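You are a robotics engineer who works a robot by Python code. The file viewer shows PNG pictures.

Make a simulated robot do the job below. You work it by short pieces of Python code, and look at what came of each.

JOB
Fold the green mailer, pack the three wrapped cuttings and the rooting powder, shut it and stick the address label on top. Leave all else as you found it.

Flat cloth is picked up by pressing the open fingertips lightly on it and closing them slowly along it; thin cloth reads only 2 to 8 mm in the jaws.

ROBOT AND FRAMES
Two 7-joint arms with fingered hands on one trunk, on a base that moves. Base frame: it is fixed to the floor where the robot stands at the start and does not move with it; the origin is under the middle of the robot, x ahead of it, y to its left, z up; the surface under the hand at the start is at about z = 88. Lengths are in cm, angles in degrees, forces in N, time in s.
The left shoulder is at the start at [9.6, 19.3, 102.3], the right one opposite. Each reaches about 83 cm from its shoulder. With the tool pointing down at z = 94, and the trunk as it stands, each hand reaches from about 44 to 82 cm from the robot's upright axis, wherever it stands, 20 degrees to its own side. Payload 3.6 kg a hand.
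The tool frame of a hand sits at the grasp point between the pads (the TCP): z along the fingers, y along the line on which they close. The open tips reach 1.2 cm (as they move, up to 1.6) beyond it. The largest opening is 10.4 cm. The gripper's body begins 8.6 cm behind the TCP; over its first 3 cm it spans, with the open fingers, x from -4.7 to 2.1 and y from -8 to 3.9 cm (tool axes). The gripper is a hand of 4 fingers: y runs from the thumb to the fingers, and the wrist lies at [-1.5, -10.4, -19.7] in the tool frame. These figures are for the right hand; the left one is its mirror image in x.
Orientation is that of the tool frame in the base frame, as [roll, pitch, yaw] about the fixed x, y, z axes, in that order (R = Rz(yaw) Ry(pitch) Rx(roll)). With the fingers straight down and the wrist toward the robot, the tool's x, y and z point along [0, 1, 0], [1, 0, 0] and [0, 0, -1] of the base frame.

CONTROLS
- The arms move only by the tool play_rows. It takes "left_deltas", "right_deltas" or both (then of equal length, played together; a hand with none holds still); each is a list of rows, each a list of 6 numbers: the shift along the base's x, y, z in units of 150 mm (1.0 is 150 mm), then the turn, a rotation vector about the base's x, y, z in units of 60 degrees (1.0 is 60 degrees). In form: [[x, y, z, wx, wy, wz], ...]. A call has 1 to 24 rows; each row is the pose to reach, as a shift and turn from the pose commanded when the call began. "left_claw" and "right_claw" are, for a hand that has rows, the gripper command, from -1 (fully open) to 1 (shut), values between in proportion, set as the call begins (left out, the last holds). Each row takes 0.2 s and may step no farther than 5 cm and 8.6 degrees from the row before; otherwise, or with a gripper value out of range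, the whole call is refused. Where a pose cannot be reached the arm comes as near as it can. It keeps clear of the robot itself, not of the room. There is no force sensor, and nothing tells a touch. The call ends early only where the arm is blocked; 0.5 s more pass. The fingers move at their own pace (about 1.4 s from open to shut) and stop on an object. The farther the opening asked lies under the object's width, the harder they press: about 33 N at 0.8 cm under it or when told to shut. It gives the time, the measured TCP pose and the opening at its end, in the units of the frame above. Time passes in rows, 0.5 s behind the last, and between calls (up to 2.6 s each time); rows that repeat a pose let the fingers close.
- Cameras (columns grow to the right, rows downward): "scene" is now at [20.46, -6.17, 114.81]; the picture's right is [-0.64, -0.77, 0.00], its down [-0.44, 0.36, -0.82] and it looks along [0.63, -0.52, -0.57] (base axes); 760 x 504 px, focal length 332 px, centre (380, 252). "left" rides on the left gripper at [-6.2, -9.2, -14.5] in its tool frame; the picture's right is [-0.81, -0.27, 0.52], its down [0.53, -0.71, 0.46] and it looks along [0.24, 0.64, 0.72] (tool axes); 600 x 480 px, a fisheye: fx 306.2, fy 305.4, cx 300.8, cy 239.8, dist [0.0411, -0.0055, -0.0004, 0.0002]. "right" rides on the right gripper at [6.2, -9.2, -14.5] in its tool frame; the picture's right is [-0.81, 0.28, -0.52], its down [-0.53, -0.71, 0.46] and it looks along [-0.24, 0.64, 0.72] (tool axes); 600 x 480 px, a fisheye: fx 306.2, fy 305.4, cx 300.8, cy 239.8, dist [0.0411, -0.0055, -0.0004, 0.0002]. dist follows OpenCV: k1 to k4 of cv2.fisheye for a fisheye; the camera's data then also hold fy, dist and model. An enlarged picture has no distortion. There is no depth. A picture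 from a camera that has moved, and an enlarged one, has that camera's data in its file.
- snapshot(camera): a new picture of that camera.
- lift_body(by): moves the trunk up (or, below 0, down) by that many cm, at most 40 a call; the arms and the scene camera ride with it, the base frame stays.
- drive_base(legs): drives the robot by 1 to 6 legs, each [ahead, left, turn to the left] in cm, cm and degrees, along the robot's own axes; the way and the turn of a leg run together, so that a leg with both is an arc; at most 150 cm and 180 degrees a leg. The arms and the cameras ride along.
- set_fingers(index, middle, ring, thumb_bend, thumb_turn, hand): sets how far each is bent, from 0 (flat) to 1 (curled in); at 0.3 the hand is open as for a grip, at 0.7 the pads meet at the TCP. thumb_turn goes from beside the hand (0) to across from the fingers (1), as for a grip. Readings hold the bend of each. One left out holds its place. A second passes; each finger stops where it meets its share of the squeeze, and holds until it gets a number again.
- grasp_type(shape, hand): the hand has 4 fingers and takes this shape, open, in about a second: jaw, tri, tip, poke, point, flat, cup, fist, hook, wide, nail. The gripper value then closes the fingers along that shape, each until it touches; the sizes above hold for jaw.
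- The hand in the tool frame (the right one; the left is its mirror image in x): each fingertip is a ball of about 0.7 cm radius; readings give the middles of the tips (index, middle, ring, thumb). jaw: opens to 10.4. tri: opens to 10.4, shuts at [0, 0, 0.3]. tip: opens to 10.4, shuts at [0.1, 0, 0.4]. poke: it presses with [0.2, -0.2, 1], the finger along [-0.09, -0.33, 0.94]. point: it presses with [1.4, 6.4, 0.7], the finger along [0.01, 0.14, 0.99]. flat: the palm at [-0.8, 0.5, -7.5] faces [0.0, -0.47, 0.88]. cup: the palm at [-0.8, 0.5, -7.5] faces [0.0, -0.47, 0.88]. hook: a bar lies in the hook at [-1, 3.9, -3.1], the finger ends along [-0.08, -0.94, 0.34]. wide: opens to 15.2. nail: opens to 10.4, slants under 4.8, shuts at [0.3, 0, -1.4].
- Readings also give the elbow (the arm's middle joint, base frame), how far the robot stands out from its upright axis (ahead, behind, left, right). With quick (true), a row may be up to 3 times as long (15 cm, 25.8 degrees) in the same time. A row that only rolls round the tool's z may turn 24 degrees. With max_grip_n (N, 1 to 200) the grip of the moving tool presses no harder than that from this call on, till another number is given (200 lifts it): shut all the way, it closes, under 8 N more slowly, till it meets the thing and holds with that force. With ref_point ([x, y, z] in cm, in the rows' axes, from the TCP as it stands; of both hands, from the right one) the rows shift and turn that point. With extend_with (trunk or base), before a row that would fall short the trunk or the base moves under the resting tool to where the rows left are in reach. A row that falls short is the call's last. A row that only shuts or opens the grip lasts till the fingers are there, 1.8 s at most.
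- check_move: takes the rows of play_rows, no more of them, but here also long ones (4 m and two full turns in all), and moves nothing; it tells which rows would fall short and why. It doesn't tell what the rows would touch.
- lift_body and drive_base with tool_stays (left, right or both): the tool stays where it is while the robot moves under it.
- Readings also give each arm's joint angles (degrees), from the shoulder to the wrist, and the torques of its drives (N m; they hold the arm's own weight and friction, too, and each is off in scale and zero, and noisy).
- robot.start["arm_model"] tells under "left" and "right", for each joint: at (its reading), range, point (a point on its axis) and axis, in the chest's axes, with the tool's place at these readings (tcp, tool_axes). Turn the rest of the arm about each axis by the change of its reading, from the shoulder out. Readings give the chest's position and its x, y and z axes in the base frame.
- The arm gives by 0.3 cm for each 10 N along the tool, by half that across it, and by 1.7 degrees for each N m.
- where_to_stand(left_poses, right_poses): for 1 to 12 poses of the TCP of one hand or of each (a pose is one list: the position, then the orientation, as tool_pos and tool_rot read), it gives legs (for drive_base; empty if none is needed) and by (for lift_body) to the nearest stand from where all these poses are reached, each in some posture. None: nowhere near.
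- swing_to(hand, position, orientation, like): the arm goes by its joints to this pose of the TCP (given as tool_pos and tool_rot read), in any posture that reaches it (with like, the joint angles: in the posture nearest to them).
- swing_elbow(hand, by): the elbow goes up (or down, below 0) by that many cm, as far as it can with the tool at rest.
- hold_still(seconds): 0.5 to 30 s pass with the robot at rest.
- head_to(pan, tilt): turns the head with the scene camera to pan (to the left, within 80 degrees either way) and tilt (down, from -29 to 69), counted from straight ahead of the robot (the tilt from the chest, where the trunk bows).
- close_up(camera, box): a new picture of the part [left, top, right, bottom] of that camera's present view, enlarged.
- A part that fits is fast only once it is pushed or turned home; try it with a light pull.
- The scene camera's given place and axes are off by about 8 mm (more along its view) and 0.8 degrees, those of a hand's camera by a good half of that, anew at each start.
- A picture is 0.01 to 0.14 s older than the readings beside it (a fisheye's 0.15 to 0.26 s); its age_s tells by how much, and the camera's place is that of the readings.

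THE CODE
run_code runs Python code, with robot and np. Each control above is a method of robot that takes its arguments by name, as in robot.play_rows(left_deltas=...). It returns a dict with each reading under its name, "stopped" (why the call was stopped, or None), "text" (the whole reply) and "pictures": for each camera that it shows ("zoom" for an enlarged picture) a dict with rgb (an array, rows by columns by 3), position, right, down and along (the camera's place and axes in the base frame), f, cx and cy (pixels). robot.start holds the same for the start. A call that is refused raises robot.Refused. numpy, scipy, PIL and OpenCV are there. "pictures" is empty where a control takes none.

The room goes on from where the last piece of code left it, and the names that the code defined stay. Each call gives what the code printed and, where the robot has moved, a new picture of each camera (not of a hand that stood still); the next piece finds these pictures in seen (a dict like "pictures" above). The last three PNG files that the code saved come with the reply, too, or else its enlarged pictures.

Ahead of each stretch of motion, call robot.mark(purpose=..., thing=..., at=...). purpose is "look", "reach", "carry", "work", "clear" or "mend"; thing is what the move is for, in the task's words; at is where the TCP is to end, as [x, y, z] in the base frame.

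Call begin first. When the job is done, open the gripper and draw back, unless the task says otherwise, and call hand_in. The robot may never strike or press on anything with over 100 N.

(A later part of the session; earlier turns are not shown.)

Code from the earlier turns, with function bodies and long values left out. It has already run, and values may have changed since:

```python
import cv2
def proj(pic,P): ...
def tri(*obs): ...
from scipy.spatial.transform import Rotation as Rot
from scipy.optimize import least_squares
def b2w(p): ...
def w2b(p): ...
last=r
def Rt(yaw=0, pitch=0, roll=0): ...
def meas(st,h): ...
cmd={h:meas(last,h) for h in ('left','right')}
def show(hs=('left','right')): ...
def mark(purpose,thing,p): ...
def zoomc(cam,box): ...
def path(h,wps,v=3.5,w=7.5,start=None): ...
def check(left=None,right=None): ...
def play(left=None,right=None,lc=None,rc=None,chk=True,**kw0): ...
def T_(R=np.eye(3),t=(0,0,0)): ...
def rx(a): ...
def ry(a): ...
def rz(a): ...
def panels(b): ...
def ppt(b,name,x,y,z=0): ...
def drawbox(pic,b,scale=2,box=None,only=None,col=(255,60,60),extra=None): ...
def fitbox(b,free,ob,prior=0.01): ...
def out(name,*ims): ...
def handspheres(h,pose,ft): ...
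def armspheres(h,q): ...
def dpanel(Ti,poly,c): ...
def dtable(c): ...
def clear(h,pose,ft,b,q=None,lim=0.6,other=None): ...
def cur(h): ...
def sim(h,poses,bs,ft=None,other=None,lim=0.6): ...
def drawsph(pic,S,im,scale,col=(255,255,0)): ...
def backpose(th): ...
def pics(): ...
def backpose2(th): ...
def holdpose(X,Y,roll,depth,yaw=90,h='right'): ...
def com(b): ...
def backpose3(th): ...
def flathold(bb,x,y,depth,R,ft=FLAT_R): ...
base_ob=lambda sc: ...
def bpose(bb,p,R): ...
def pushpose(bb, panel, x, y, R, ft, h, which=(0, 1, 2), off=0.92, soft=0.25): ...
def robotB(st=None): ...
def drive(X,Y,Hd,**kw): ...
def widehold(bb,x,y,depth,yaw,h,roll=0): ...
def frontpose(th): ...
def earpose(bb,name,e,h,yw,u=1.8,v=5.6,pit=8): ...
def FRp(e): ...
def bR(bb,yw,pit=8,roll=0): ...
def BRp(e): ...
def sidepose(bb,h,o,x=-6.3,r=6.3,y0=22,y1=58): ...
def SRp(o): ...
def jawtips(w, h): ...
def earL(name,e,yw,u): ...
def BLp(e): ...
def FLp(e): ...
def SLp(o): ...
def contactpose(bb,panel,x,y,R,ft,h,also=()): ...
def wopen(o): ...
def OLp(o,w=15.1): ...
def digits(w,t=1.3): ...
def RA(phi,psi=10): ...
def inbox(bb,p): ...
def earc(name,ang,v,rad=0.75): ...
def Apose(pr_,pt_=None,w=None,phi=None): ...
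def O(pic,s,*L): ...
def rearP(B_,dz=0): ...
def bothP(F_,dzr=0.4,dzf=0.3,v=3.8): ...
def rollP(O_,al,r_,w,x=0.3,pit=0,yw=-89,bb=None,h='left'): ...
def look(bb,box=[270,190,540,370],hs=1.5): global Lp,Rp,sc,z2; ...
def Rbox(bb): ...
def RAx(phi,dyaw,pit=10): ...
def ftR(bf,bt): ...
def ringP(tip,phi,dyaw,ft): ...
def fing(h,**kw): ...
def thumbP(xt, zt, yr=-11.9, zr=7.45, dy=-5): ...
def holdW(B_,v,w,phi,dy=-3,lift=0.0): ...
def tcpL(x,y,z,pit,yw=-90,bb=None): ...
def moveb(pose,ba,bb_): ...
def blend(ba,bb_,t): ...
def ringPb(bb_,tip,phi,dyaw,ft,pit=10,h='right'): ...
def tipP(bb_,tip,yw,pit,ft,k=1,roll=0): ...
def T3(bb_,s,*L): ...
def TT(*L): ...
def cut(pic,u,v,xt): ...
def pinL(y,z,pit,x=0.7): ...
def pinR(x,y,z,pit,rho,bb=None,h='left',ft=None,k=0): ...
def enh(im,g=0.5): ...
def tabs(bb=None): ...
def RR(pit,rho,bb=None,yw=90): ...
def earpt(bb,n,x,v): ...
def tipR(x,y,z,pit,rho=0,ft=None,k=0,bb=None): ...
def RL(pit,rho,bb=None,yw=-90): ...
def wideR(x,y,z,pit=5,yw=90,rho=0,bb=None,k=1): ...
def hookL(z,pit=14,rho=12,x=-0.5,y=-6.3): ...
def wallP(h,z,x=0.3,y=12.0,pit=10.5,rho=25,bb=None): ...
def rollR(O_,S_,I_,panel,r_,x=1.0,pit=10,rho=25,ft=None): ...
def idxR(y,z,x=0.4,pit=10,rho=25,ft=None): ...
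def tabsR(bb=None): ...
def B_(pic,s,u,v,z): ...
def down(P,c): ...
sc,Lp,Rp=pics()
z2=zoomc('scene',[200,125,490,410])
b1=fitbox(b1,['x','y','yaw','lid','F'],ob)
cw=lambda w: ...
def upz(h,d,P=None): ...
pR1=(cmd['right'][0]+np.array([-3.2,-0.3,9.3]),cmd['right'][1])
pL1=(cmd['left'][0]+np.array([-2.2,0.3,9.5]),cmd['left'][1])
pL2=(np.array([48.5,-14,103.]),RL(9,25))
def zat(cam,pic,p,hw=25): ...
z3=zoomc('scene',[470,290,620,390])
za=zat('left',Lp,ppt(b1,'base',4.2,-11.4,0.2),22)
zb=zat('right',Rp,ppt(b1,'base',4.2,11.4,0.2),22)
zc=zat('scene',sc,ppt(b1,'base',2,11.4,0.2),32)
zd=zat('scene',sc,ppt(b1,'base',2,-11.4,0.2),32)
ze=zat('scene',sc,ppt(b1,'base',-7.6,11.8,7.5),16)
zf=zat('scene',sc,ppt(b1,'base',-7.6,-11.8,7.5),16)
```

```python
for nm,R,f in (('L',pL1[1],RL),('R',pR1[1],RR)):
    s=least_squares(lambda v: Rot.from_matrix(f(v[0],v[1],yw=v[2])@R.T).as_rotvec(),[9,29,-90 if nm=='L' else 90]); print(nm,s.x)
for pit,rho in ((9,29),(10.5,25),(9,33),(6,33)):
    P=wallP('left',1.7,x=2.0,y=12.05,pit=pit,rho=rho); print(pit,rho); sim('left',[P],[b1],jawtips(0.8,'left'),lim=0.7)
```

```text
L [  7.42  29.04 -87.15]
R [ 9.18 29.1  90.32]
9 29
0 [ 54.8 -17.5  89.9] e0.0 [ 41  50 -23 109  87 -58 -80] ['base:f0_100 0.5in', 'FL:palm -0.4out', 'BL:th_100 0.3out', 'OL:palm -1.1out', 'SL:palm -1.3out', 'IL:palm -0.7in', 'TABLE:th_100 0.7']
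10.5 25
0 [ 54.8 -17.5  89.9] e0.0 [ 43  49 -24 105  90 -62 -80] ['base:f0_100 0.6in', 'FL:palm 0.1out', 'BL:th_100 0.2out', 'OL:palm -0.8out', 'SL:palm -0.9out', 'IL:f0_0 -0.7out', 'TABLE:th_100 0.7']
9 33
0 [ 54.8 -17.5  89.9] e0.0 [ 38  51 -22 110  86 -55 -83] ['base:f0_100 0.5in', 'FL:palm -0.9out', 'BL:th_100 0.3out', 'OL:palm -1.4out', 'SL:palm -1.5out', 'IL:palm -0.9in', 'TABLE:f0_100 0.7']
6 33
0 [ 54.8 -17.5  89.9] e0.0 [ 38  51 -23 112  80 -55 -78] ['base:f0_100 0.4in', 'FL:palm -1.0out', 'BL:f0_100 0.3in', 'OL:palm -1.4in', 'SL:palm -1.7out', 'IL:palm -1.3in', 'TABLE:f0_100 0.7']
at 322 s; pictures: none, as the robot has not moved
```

```python
Pa=wallP('left',10.5,x=-1.2,y=12.3,pit=9,rho=31); Pb=wallP('left',2.7,x=2.2,y=12.05,pit=9,rho=33); Pc=wallP('left',1.6,x=2.2,y=12.05,pit=9,rho=33)
PL=path('left',[Pa,Pb],v=3.2)
sim('left',PL,[b1]*len(PL),jawtips(4.0,'left'),lim=0.5)
if check(PL+[Pc,wallP('left',-0.5,x=2.2,y=12.05,pit=9,rho=33)],None):
    mark('work','left side wall tabs of the green mailer',Pc[0])
    play(PL,None,lc=cw(3.5))
    play(path('left',[Pc],v=0.4),None,lc=cw(0.3))
    show(['left'])
def tabz():
    global sc,Lp,Rp
    sc,Lp,Rp=pics()
    zb=zat('right',Rp,ppt(b1,'base',0,11.4,0.2),45); ze=zat('scene',sc,ppt(b1,'base',-7.6,11.8,7.5),16)
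    out('a.png',cv2.resize(enh(zb['rgb']),None,fx=1.6,fy=1.6),cv2.resize(enh(ze['rgb']),None,fx=1.3,fy=1.3))
tabz()
```

```text
0 [ 50.  -15.6 100.9] e0.0 [ 40  64 -12 124  97 -63 -67] []
1 [ 51.6 -17.2  98.7] e0.0 [ 41  59 -16 123  90 -60 -68] []
2 [ 52.7 -17.3  96.1] e0.0 [ 40  57 -18 119  89 -58 -72] []
3 [ 53.9 -17.4  93.5] e0.0 [ 39  54 -20 115  87 -57 -77] []
4 [ 55.  -17.5  90.9] e0.0 [ 39  52 -22 111  86 -55 -81] ['FL:palm 0.1out', 'OL:palm -0.4out', 'SL:palm -0.6out', 'IL:f0_0 -0.4out']
left tcp [ 54.86 -17.49  90.28] dev [-0.12 -0.    0.46] rot dev [-0.25  0.8   0.  ] w 1.61 bend [0.65, 0.66, 0.67, 0.62, 1.0]
   tips [[54.4, -18.9, 89.7], [55.9, -18.7, 90.7], [57.0, -18.7, 91.9], [55.1, -15.9, 89.8]]
   q [38.8, 50.8, -21.6, 109.9, 86.6, -55.8, -82.3] tau [6.59, 7.04, 2.77, 2.04, -0.31, -0.58, -0.27] elbow [ 20.8    8.22 102.84]
at 326 s; pictures: scene, left, a.png
```

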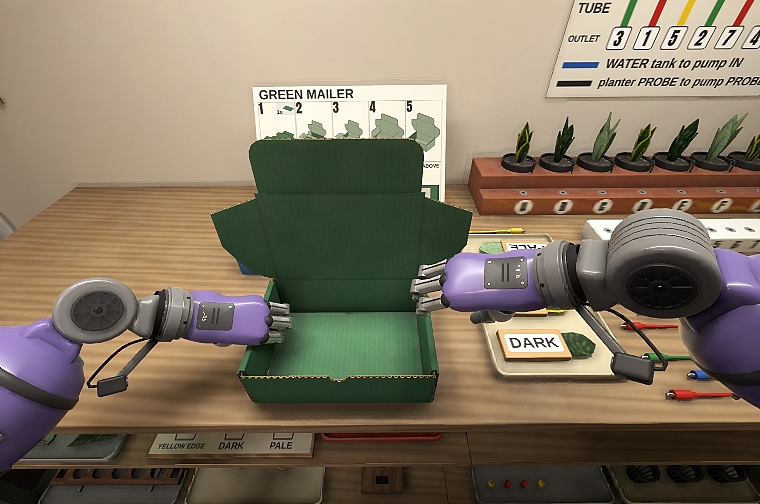

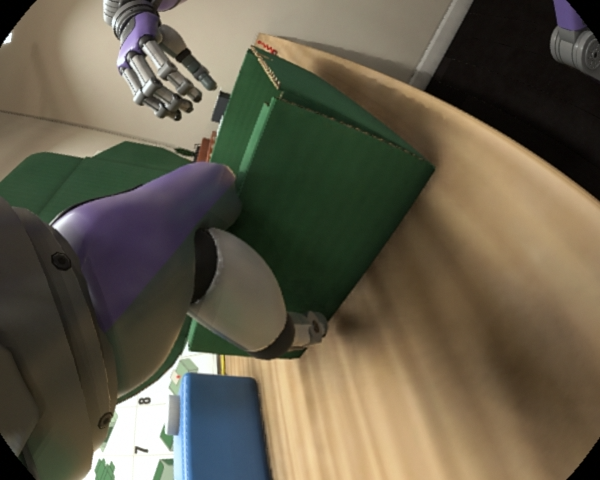

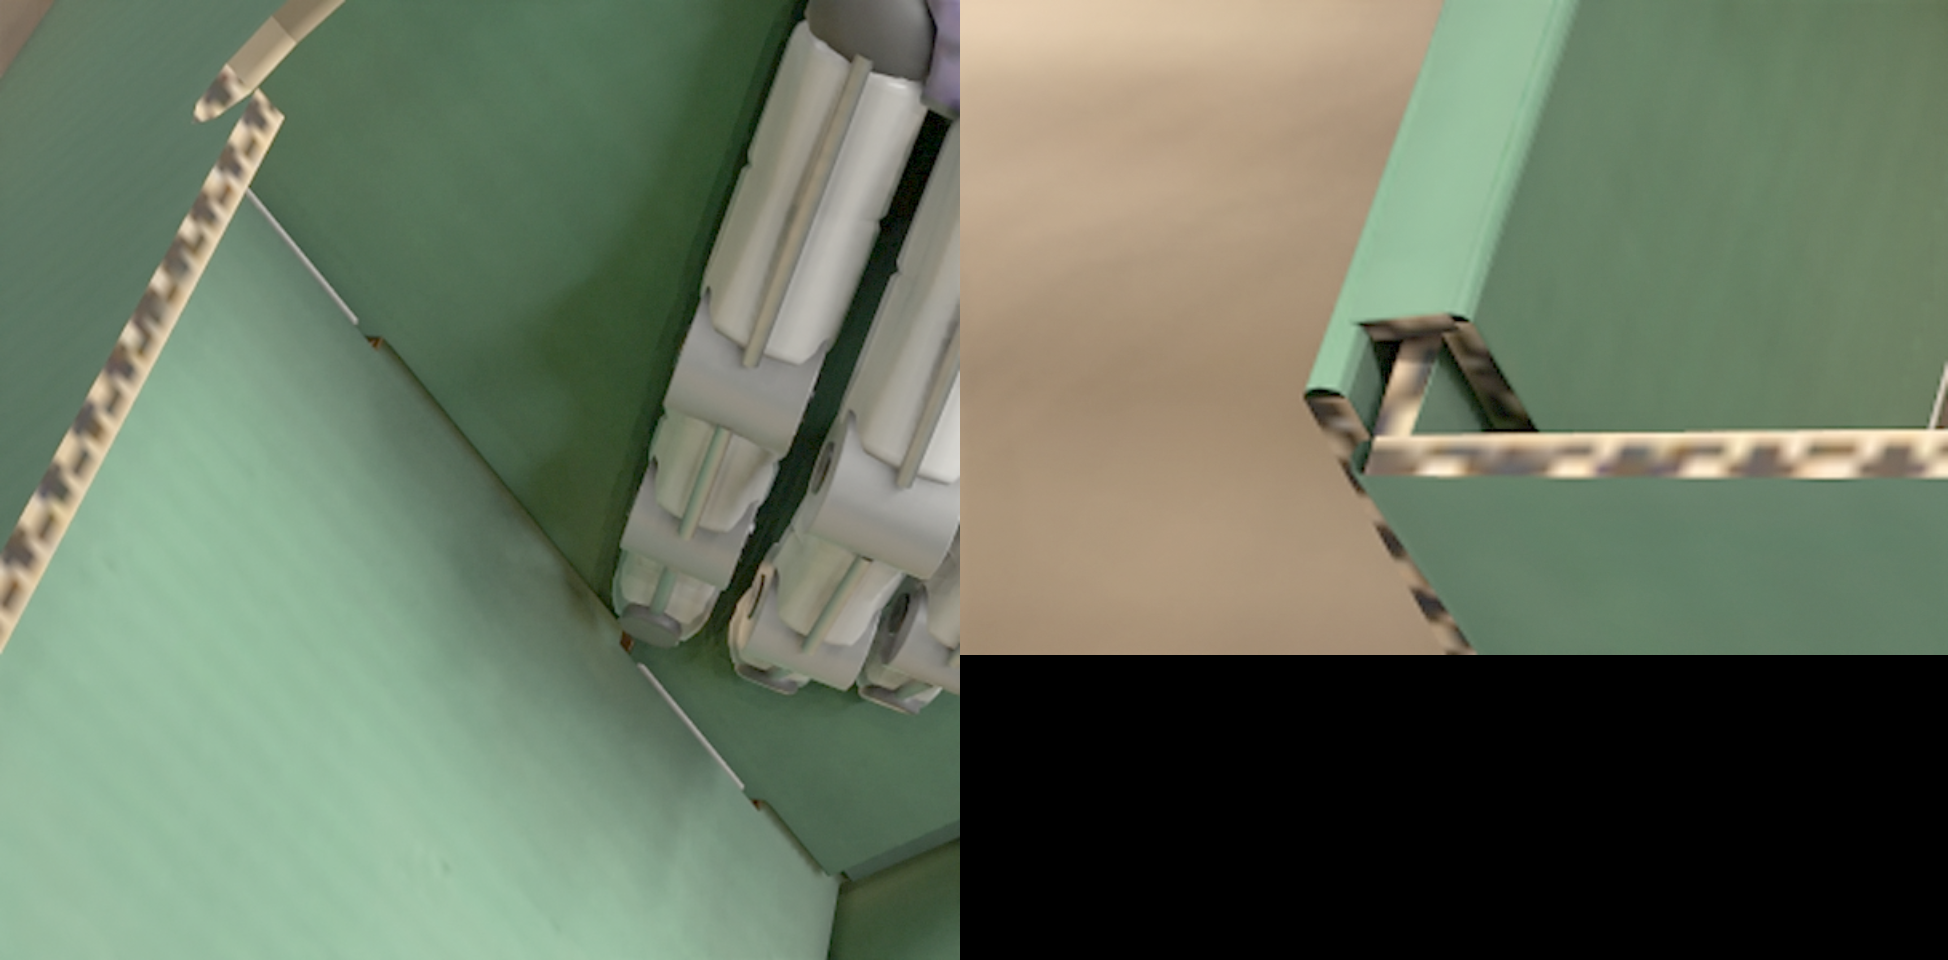

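```python
play(path('left',[wallP('left',0.05,x=2.2,y=12.05,pit=9,rho=33)],v=0.4),None)
show(['left']); tabz()
```

```text
left tcp [ 54.91 -17.56  90.12] dev [-0.07 -0.07  1.85] rot dev [-0.51  1.    0.44] w 0.6 bend [0.69, 0.69, 0.68, 0.66, 1.0]
   tips [[54.6, -18.4, 89.6], [55.9, -18.5, 90.5], [57.1, -18.7, 91.8], [55.2, -16.4, 89.8]]
   q [38.6, 50.5, -21.7, 109.4, 86.5, -55.5, -82.2] tau [-4.95, 7.5, -5.96, -2.46, -2.56, -3.15, -0.64] elbow [ 20.59   8.01 102.52]
at 327 s; pictures: scene, a.png
```

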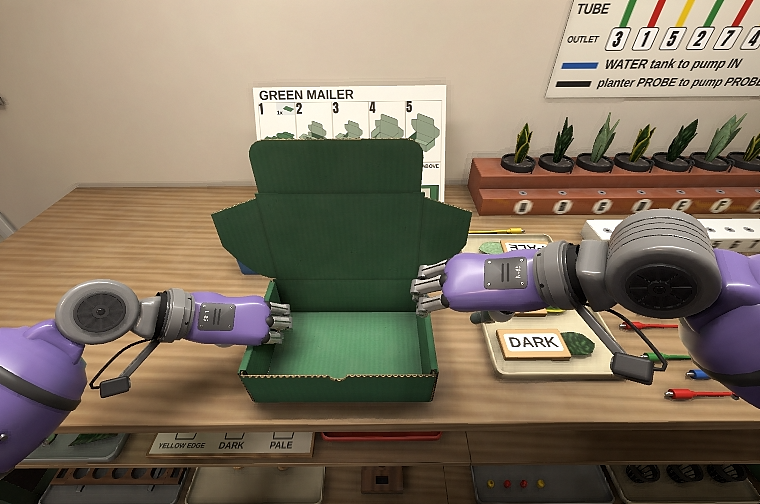

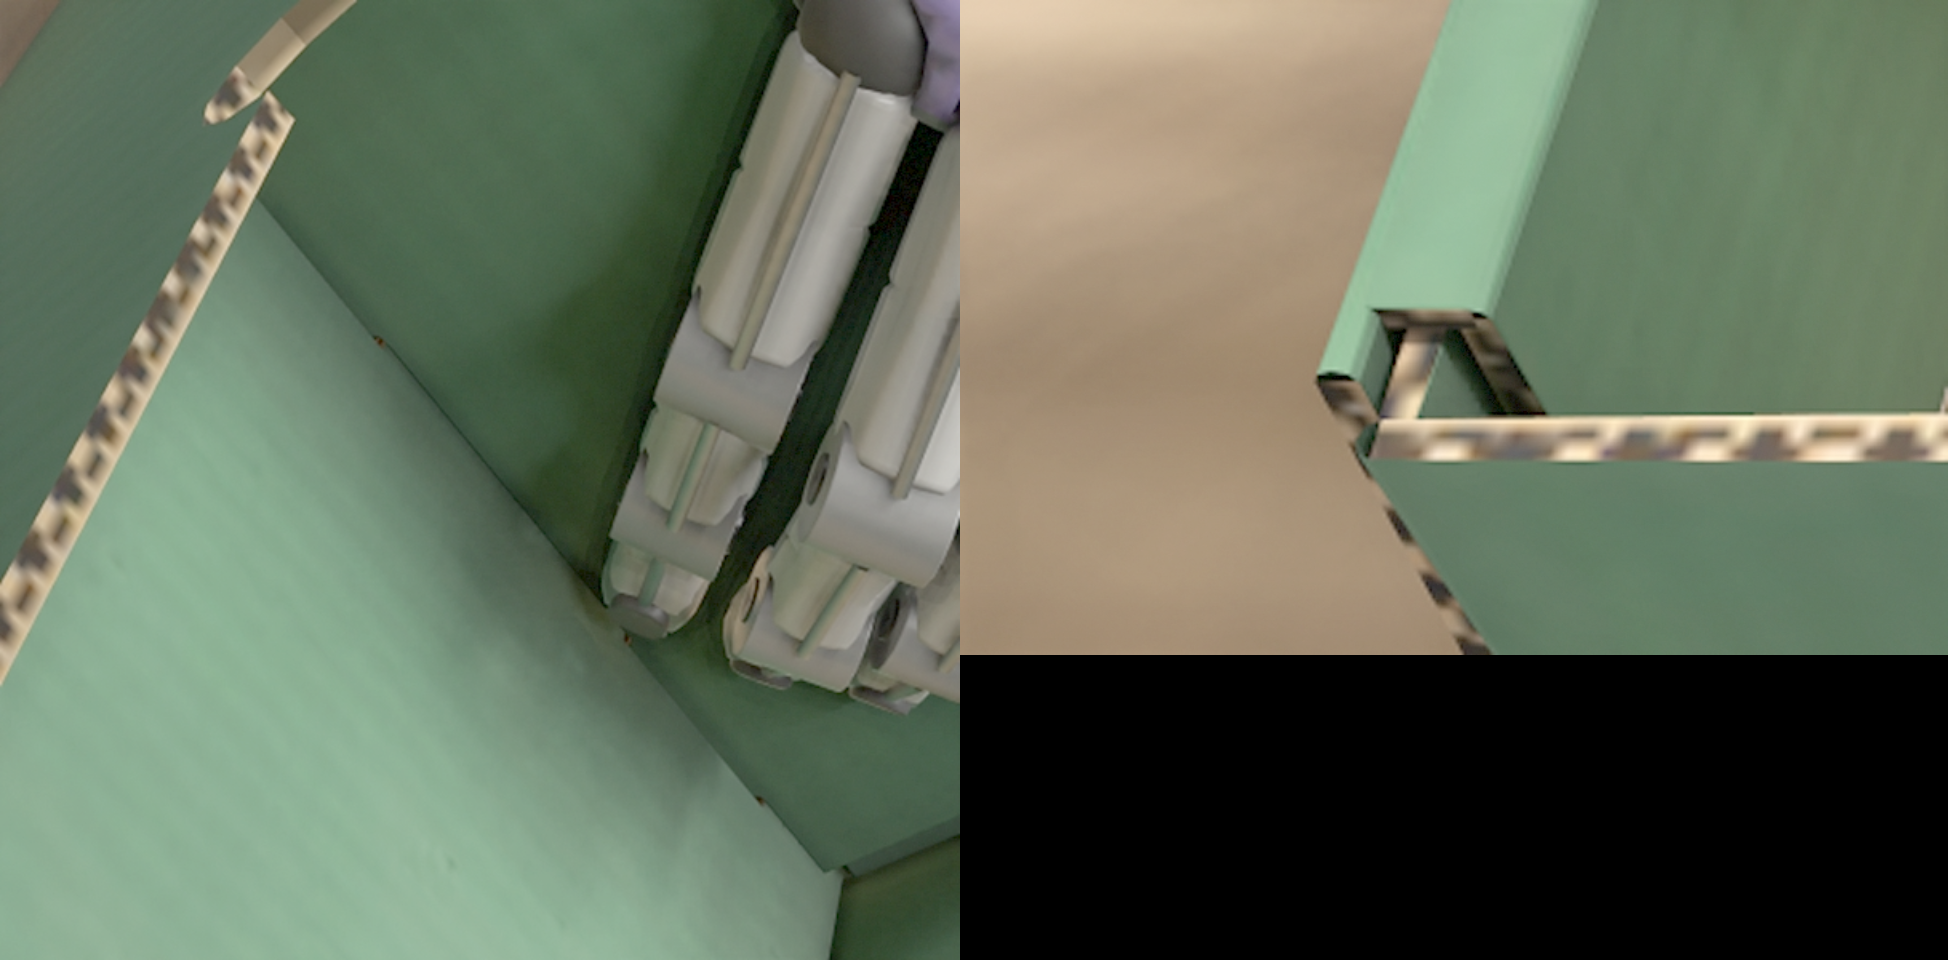

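```python
C=np.array([B_(z3,2,u,v,89.7) for u,v in [(279,402),(899,398),(1036,681),(370,687)]]); print(C,C.mean(0))
print('YEL front',B_(z3,2,790,232,89.7),B_(z3,2,450,236,89.7))
dk=C.mean(0)
mark('clear','left side wall of the green mailer',pL2[0])
play(path('left',[wallP('left',1.6,x=2.2,y=12.05,pit=9,rho=33)],v=0.8)+[wallP('left',1.6,x=2.2,y=12.05,pit=9,rho=33)]*3,None,lc=cw(5.5))
print(last['left_grip_width'])
pR2=(np.array([51.5,-50.5,99.7]),Rt(42,5,0)); pR3=(np.array([dk[0],dk[1]+0.2,94.5]),Rt(0,2,0))
PR=path('right',[pR2,pR3],w=8.2)
PL=path('left',[wallP('left',10.8,x=-1.2,y=12.3,pit=9,rho=31),pL2],v=3.0)
sim('right',PR,[b1]*len(PR),jawtips(7,'right'),lim=1.5)
if last['left_grip_width']>3.5:
    mark('reach','DARK wrapped cutting',[dk[0],dk[1],89.6])
    play(PL,PR,rc=cw(6.6))
    show()
sc,Lp,Rp=pics()
zc=zat('scene',sc,ppt(b1,'base',0,11.4,2),50)
out('a.png',cv2.resize(enh(zc['rgb']),None,fx=2,fy=2))
out('b.png',cv2.resize(Rp['rgb'],None,fx=2,fy=2))
```

```text
[[ 55.6 -53.5  89.7]
 [ 55.6 -63.4  89.7]
 [ 50.6 -63.3  89.7]
 [ 50.5 -53.5  89.7]] [ 53.08 -58.42  89.7 ]
YEL front [ 58.9 -62.9  89.7] [ 58.9 -57.3  89.7]
5.31
0 [ 51.3 -45.1  99.6] e0.0 [ 62  58 -42 129  71 -54 -24] []
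1 [ 51.4 -46.2  99.6] e0.0 [ 62  59 -41 129  69 -56 -16] []
2 [ 51.4 -47.2  99.6] e0.0 [ 63  60 -40 129  68 -58  -8] []
3 [ 51.4 -48.3  99.7] e0.0 [ 63  61 -40 129  67 -60  -1] []
4 [ 51.5 -49.4  99.7] e0.0 [ 64  62 -40 129  67 -63   6] []
5 [ 51.5 -50.5  99.7] e0.0 [ 65  62 -40 128  67 -65  13] []
6 [ 51.8 -51.8  98.8] e0.0 [ 64  64 -41 129  62 -65  21] []
7 [ 52.  -53.1  98. ] e0.0 [ 63  65 -42 130  57 -65  29] []
8 [ 52.3 -54.4  97.1] e0.0 [ 62  66 -43 130  51 -67  36] []
9 [ 52.6 -55.6  96.2] e0.0 [ 61  66 -44 130  47 -69  44] []
10 [ 52.8 -56.9  95.4] e0.0 [ 61  66 -45 130  43 -72  51] []
11 [ 53.1 -58.2  94.5] e0.0 [ 62  66 -47 130  39 -74  57] []
left tcp [ 48.47 -13.85 103.07] dev [-0.03  0.15  0.07] rot dev [-0.   -0.1   0.16] w 5.44 bend [0.49, 0.49, 0.49, 0.49, 1.0]
   tips [[47.8, -17.3, 102.9], [49.6, -17.2, 103.6], [50.8, -17.3, 104.7], [48.8, -10.3, 102.3]]
   q [38.5, 68.1, -6.2, 124.4, 103.7, -65.5, -65.7] tau [8.49, 8.4, 6.08, 1.85, 0.45, 0.56, -0.12] elbow [ 18.43  13.58 110.89]
right tcp [ 52.93 -58.18  94.67] dev [-0.15  0.04  0.17] rot dev [ 0.   0.2 -0.1] w 6.42 bend [0.45, 0.45, 0.44, 0.46, 1.0]
   tips [[57.0, -57.6, 94.3], [57.0, -59.3, 94.4], [57.0, -61.0, 94.7], [49.0, -58.2, 94.3]]
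   q [54.3, 62.4, -37.6, 129.9, 38.3, -78.3, 53.4] tau [10.13, 5.93, 6.77, 2.76, -0.56, 0.37, -0.02] elbow [ 22.75 -80.55 108.73]
at 332 s; pictures: scene, right, left, a.png, b.png
```

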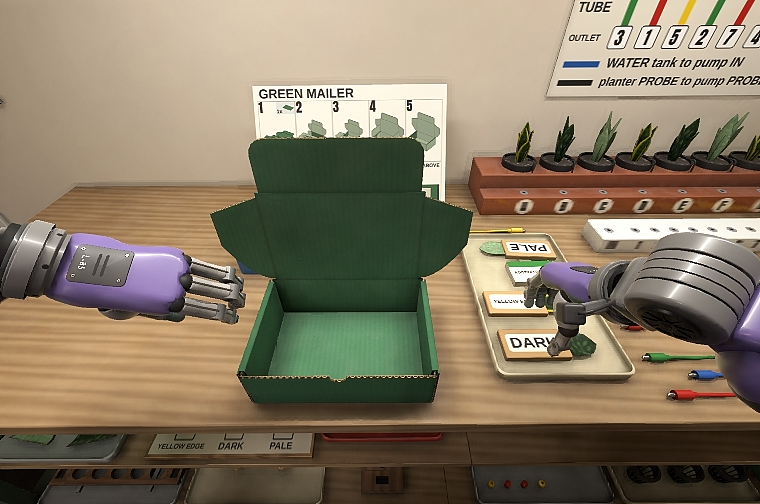

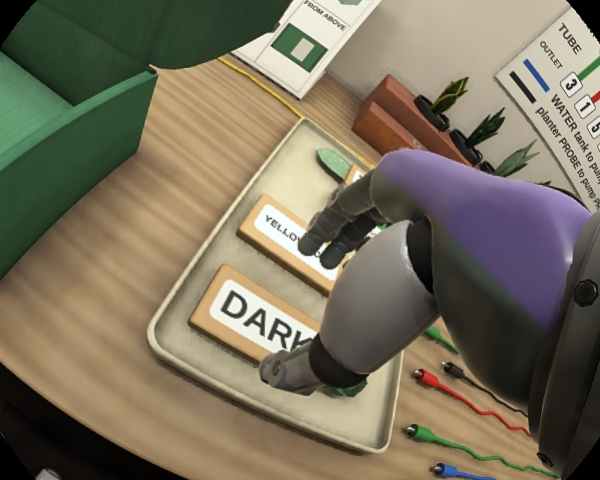

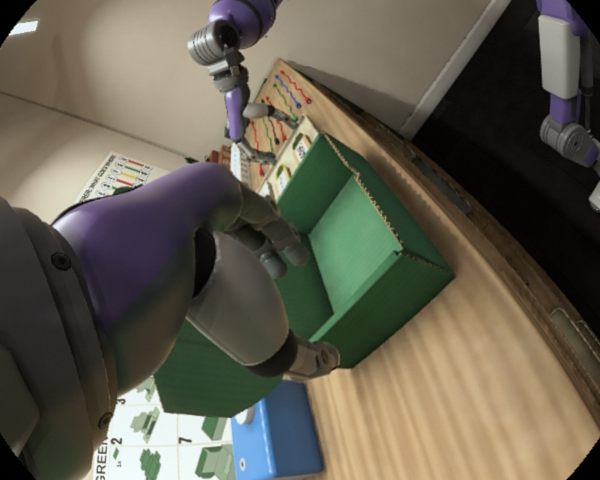

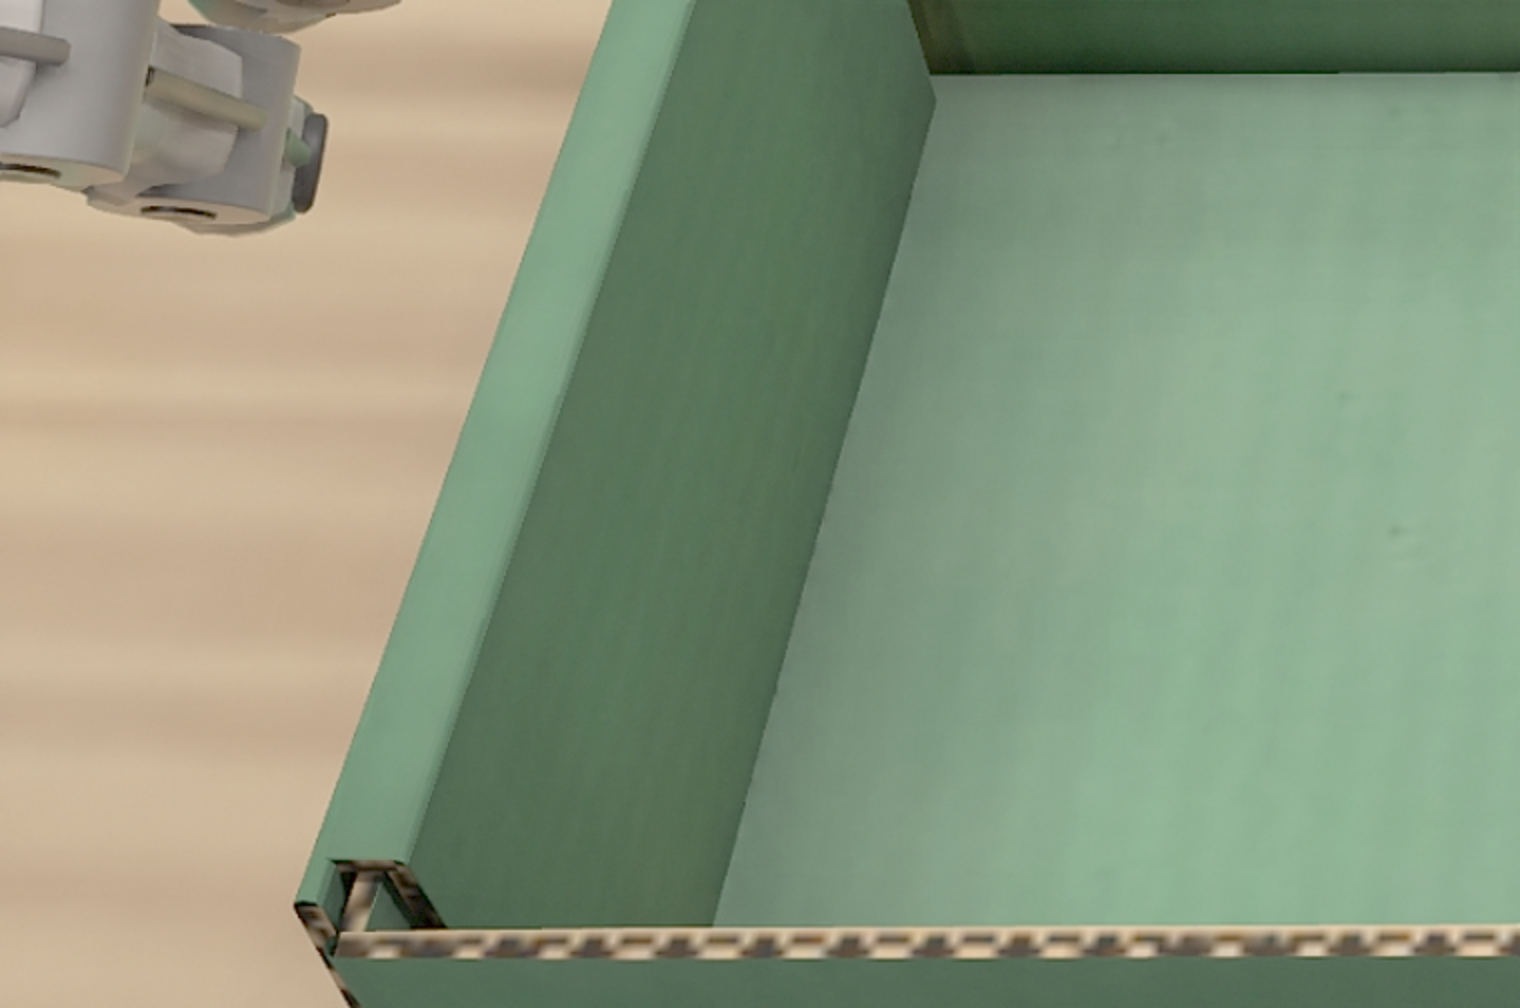

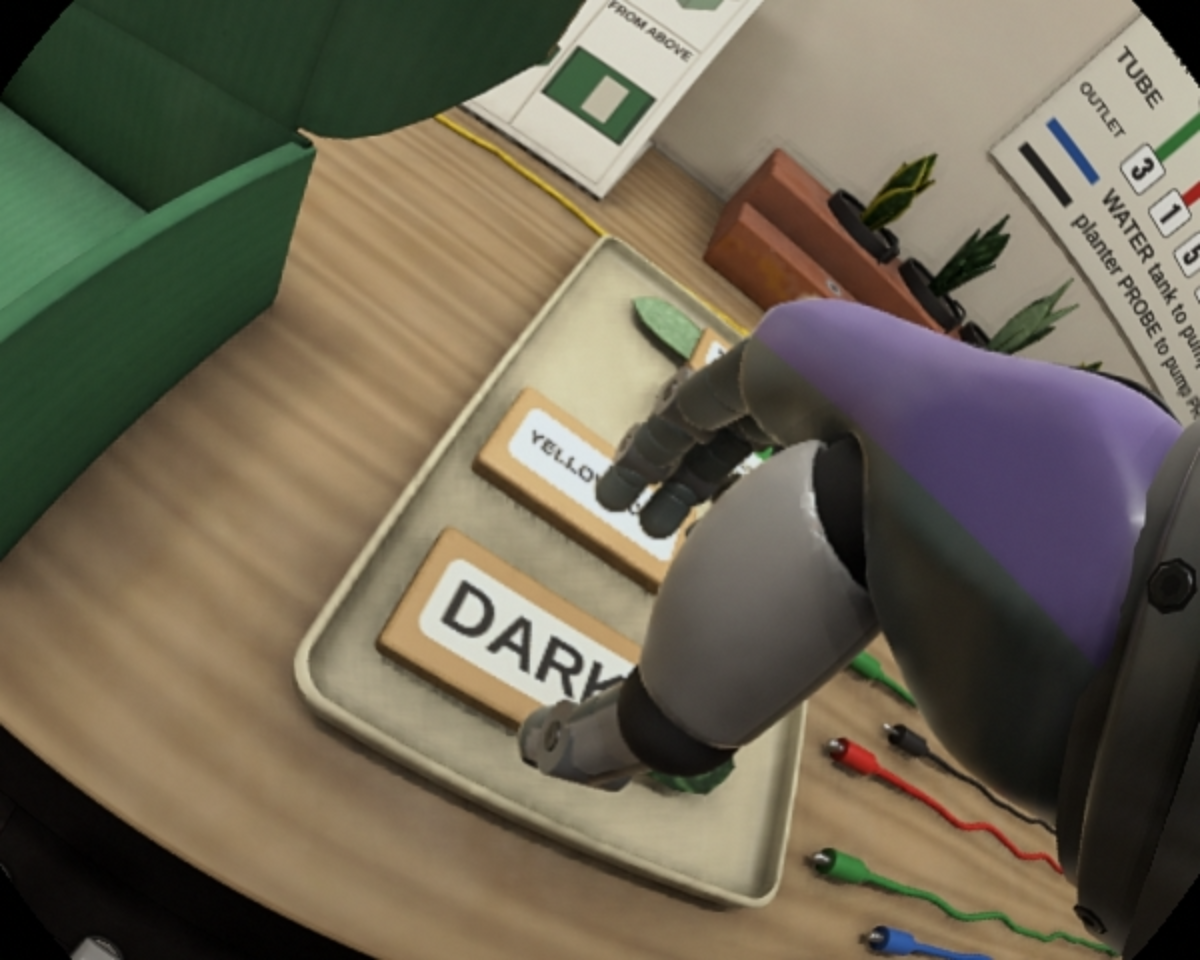

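```python
for n,u,v,z in (('DARK bl',446,526,89.7),('DARK fl',379,640,89.7),('DARK front',515,722,89.7),('YEL bl',527,388,89.7),('YEL fl',474,462,89.7),('YEL front',650,580,89.7),('rim',520,812,89.6),('rim',400,748,89.6),('rim',650,862,89.6)):
    print(n,B_(Rp,2,u,v,z))
for n,a,b in (('bl',(279,402),(446,526)),('fl',(370,687),(379,640))):
    p,res=tri((z3,a[0]/2,a[1]/2),(Rp,b[0]/2,b[1]/2)); print(n,w2b(p),res)
z4=zoomc('scene',[465,230,590,330]); out('a.png',cv2.resize(z4['rgb'],None,fx=2,fy=2,interpolation=cv2.INTER_CUBIC))
```

```text
DARK bl [ 55.7 -53.9  89.7]
DARK fl [ 50.8 -53.7  89.7]
DARK front [ 50.6 -58.8  89.7]
YEL bl [ 63.9 -53.9  89.7]
YEL fl [ 58.8 -53.6  89.7]
YEL front [ 58.5 -62.2  89.7]
rim [ 47.9 -60.   89.6]
rim [ 48.1 -55.7  89.6]
rim [ 47.9 -65.3  89.6]
bl [ 56.38 -53.96  88.62] [np.float64(0.006654158356473732), np.float64(0.006654158356462046)]
fl [ 51.1  -53.81  88.84] [np.float64(0.041033663809260386), np.float64(0.041033663809254044)]
at 332 s; pictures: a.png
```

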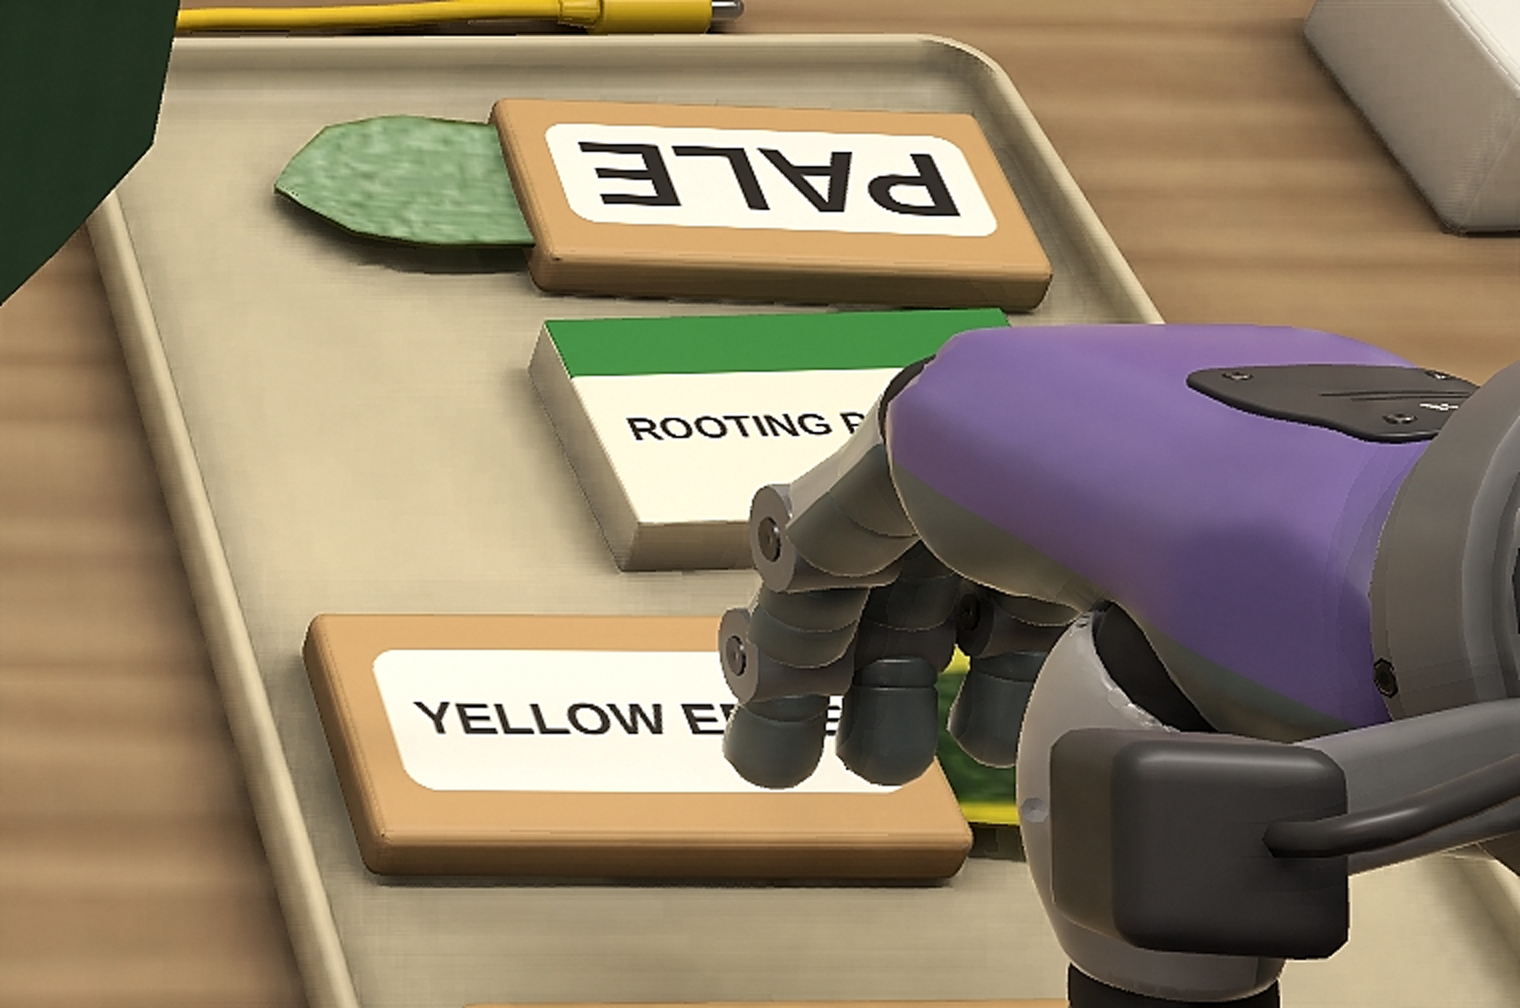

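```python
G=(np.array([53.3,-58.3,89.45]),Rt(0,1.5,0))
play(None,path('right',[(G[0]+[0,0,2.0],G[1],3.0),(G[0],G[1],1.0)]),rc=cw(6.05))
show(['right'])
p,_=meas(last,'right')
if p[2]<89.9:
    play(None,[G],rc=cw(4.0),max_grip_n=15)
    show(['right'])
sc,Lp,Rp=pics()
za=zat('scene',sc,G[0],45); zb=zat('right',Rp,G[0],130)
out('a.png',cv2.resize(za['rgb'],None,fx=1.3,fy=1.3),cv2.resize(zb['rgb'],None,fx=1.5,fy=1.5))
```

```text
right tcp [ 53.31 -58.06  89.82] dev [0.01 0.24 0.37] rot dev [-0.3 -0.   0.1] w 6.04 bend [0.47, 0.46, 0.46, 0.47, 1.0]
   tips [[57.0, -57.4, 89.5], [57.1, -59.1, 89.6], [57.1, -60.9, 89.9], [49.6, -58.0, 89.5]]
   q [49.3, 60.3, -40.2, 125.5, 31.9, -72.5, 53.2] tau [7.71, 5.86, 4.77, 2.08, -0.08, 0.14, -0.08] elbow [ 21.82 -80.2  107.29]
right tcp [ 53.01 -58.11  89.82] dev [-0.29  0.19  0.37] rot dev [-0.1  0.4  0.1] w 4.65 bend [0.56, 0.55, 0.55, 0.51, 1.0]
   tips [[55.6, -57.5, 89.5], [55.7, -59.2, 89.5], [55.5, -60.9, 89.8], [49.4, -58.1, 89.4]]
   q [49.4, 60.4, -40.2, 125.5, 32.4, -72.6, 53.0] tau [7.66, 6.72, 5.55, 1.65, -0.73, 0.46, 0.02] elbow [ 22.06 -80.12 107.28]
at 334 s; pictures: scene, right, a.png
```

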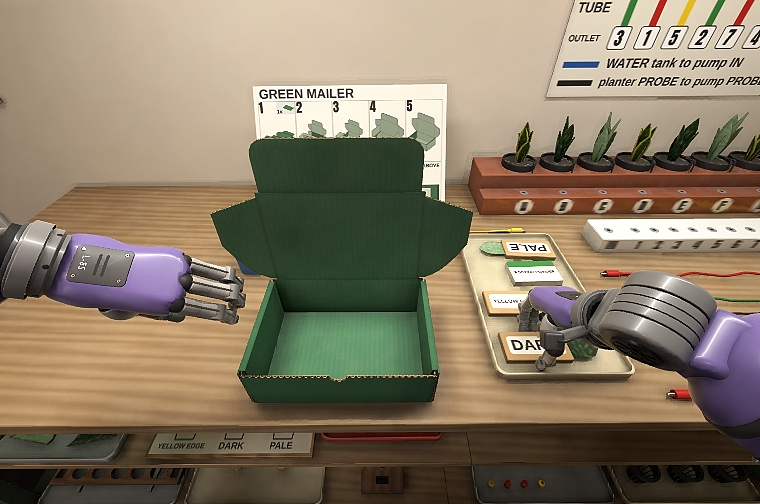

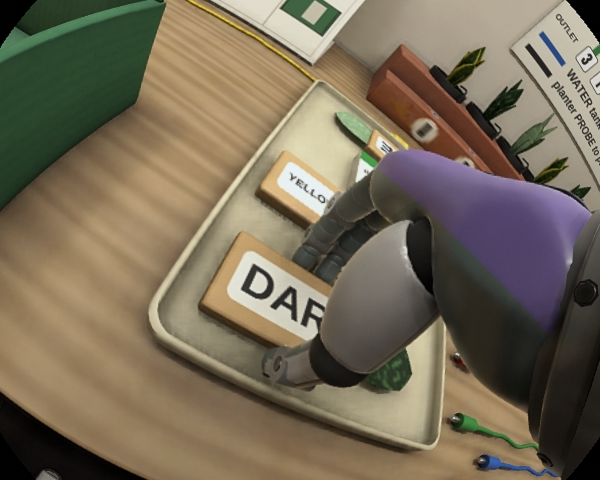

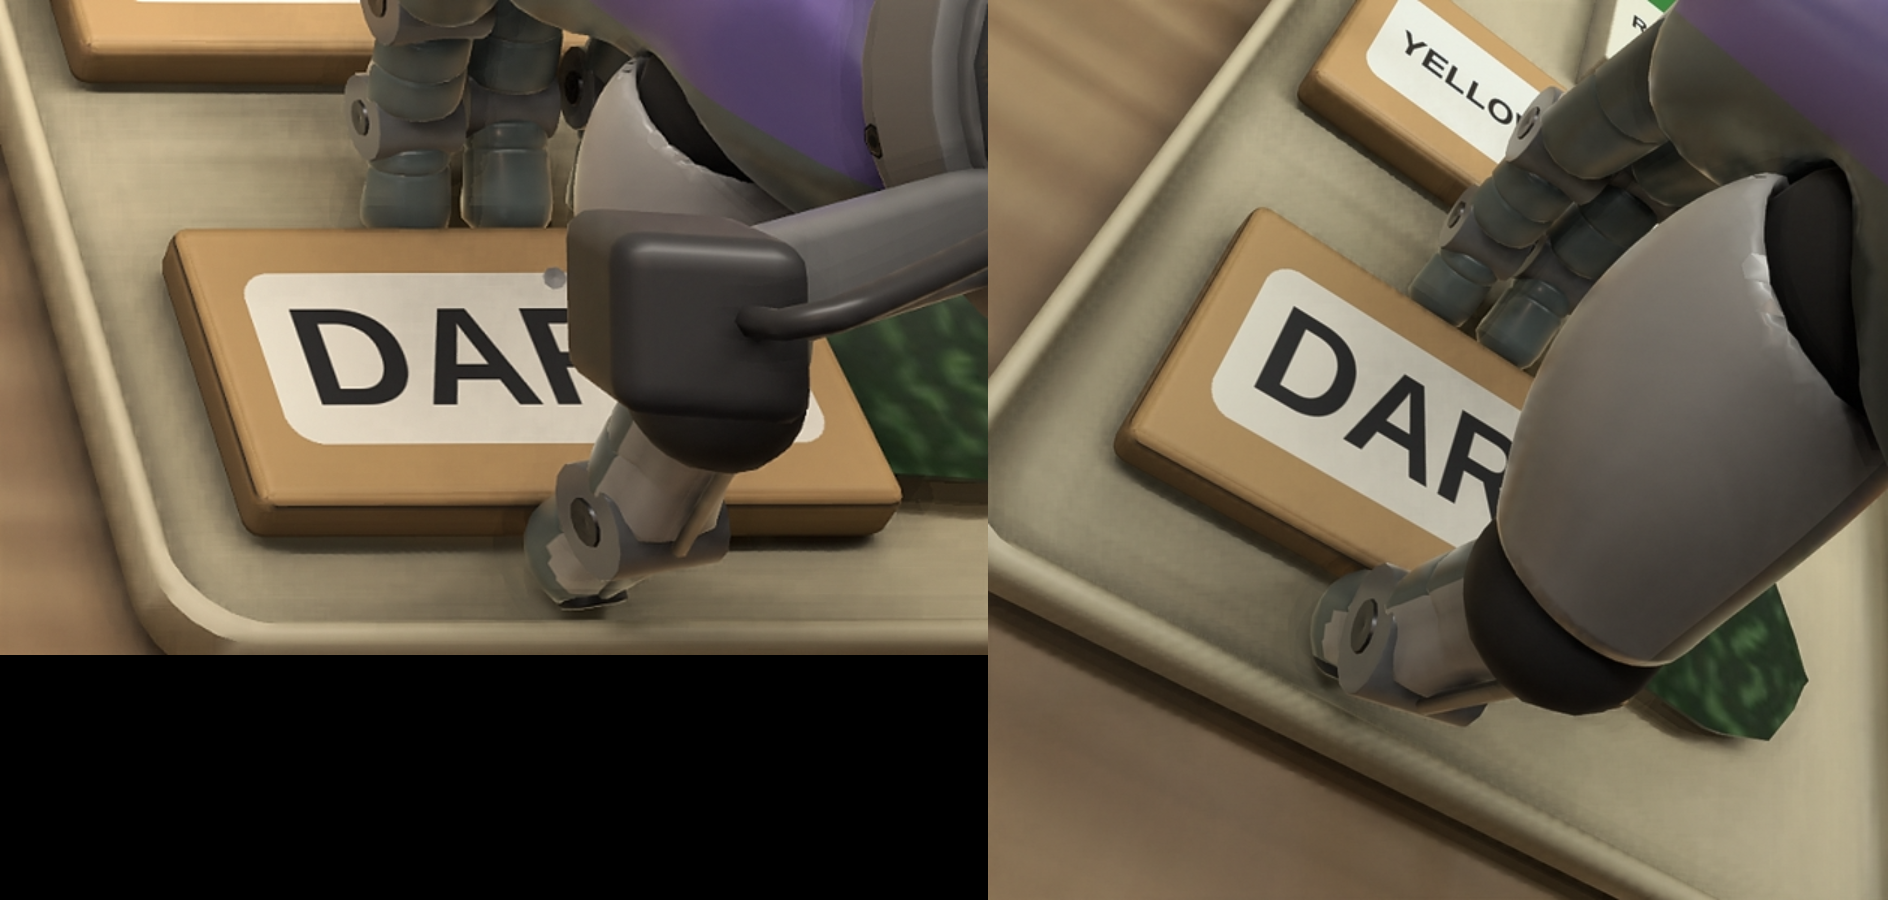

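```python
def carry_path(G,T,zt=98.8,xt=53.2):
    # G: grasp pose, T: target pose
    w=[(G[0]+[0,0,1.2],G[1],1.2)]
    if G[0][0]>55:
        w+=[(np.array([G[0][0]-1.0,G[0][1],94.0]),G[1],2.8),(np.array([xt+1.0,-55.5,97.6]),T[1],3.6),(np.array([xt,-50,zt]),T[1],3.6)]
    else:
        w+=[(np.array([G[0][0],G[0][1]+1.0,95.0]),G[1],2.8),(np.array([xt,-53.0,zt]),T[1],3.2)]
    w+=[(np.array([xt,T[0][1]-2.6,zt]),T[1],3.8),(np.array([T[0][0]-0.2,T[0][1],max(zt-2.6,T[0][2]+2.2)]),T[1],3.0),(T[0]+[0,0,1.2],T[1],2.4),(T[0],T[1],0.6)]
    return path('right',w)
T=(ppt(b1,'base',1.0,1.5,1.2),Rt(0,1.5,0))
PR=carry_path(G,T)
sim('right',PR,[b1]*len(PR),last['right_fingertips'],other=handspheres('left',cmd['left'],last['left_fingertips']),lim=1.5)
print(check(None,PR))
```

```text
0 [ 53.3 -58.3  90.6] e0.0 [ 52  61 -41 126  34 -73  54] ['TABLE:th_100 1.4']
1 [ 53.3 -57.8  92.8] e0.0 [ 56  62 -43 128  36 -76  55] []
2 [ 53.3 -57.3  95. ] e0.0 [ 62  63 -45 129  40 -78  56] []
3 [ 53.2 -55.2  96.9] e0.0 [ 70  61 -51 131  41 -83  60] []
4 [ 53.2 -53.   98.8] e0.0 [ 81  59 -59 132  44 -86  65] []
5 [ 53.2 -49.3  98.8] e0.0 [ 91  54 -71 131  43 -87  72] []
6 [ 53.2 -45.5  98.8] e0.0 [100  48 -82 130  44 -88  81] []
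7 [ 53.2 -41.8  98.8] e0.0 [109  40 -91 128  46 -87  89] ['OR:th_100 1.5out', 'SR:th_100 1.3out']
8 [ 53.2 -38.1  98.8] e0.0 [114  32 -97 124  48 -86  95] []
9 [ 53.2 -34.4  98.8] e0.0 [ 118   25 -101  120   50  -86  100] []
10 [ 53.2 -30.6  98.8] e0.0 [ 120   17 -102  115   53  -85  103] []
11 [ 53.4 -29.3  97.5] e0.0 [ 119   14 -104  113   52  -84  104] []
12 [ 53.6 -28.   96.2] e0.0 [ 117   12 -105  110   50  -84  105] ['HAND:cam/f0_25 2.5']
13 [ 53.6 -28.   94.3] e0.0 [ 114   12 -105  109   47  -84  105] ['HAND:cam/f0_25 1.6']
14 [ 53.7 -28.   92.5] e0.0 [ 111   12 -105  108   44  -84  105] ['B:f1_50 1.4in', 'lid:f1_50 1.4in', 'HAND:cam/f0_50 1.0']
15 [ 53.8 -28.   90.6] e0.0 [ 107   12 -105  107   41  -83  104] ['base:th_100 1.2in', 'B:f1_50 1.3in', 'TABLE:th_100 1.4', 'HAND:cam/f0_50 0.9']
16 [ 53.8 -28.   90. ] e0.0 [ 106   12 -104  106   39  -84  103] ['base:th_100 0.6in', 'B:f1_50 1.3in', 'TABLE:th_100 0.8', 'HAND:cam/f0_50 1.1']
17 [ 53.8 -28.   89.4] e0.0 [ 104   12 -104  106   38  -84  103] ['base:th_100 -0.0in', 'B:f1_50 1.2in', 'TABLE:th_100 0.2', 'HAND:cam/f0_50 1.3']
True
at 334 s; pictures: scene
```

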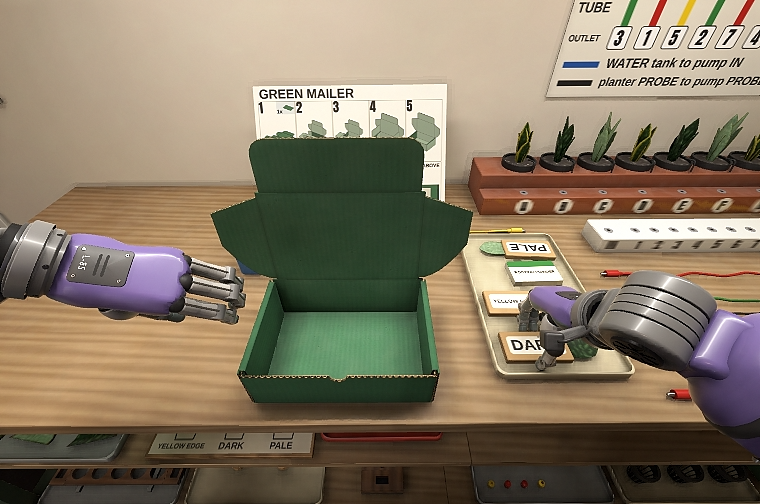

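```python
mark('carry','DARK wrapped cutting',T[0])
pL3=(np.array([49.0,-7.0,103.]),RL(9,25))
play(path('left',[pL3],v=1.2),PR)
show(['right'])
sc,Lp,Rp=pics()
za=zat('scene',sc,T[0],70); zb=zat('left',Lp,T[0],70)
out('a.png',cv2.resize(za['rgb'],None,fx=1.3,fy=1.3),cv2.resize(zb['rgb'],None,fx=1.5,fy=1.5))
```

```text
right tcp [ 53.56 -27.99  89.53] dev [-0.2   0.05  0.11] rot dev [-0.1  0.1 -0. ] w 4.32 bend [0.55, 0.55, 0.55, 0.52, 1.0]
   tips [[56.2, -27.4, 89.2], [56.3, -29.0, 89.1], [56.3, -30.6, 89.7], [50.1, -28.0, 89.1]]
   q [78.5, 12.1, -77.4, 106.0, 18.8, -97.6, 79.4] tau [12.62, -2.36, 6.21, 2.64, -0.58, 0.23, -0.01] elbow [ 38.46 -57.7  104.2 ]
at 338 s; pictures: scene, right, left, a.png
```

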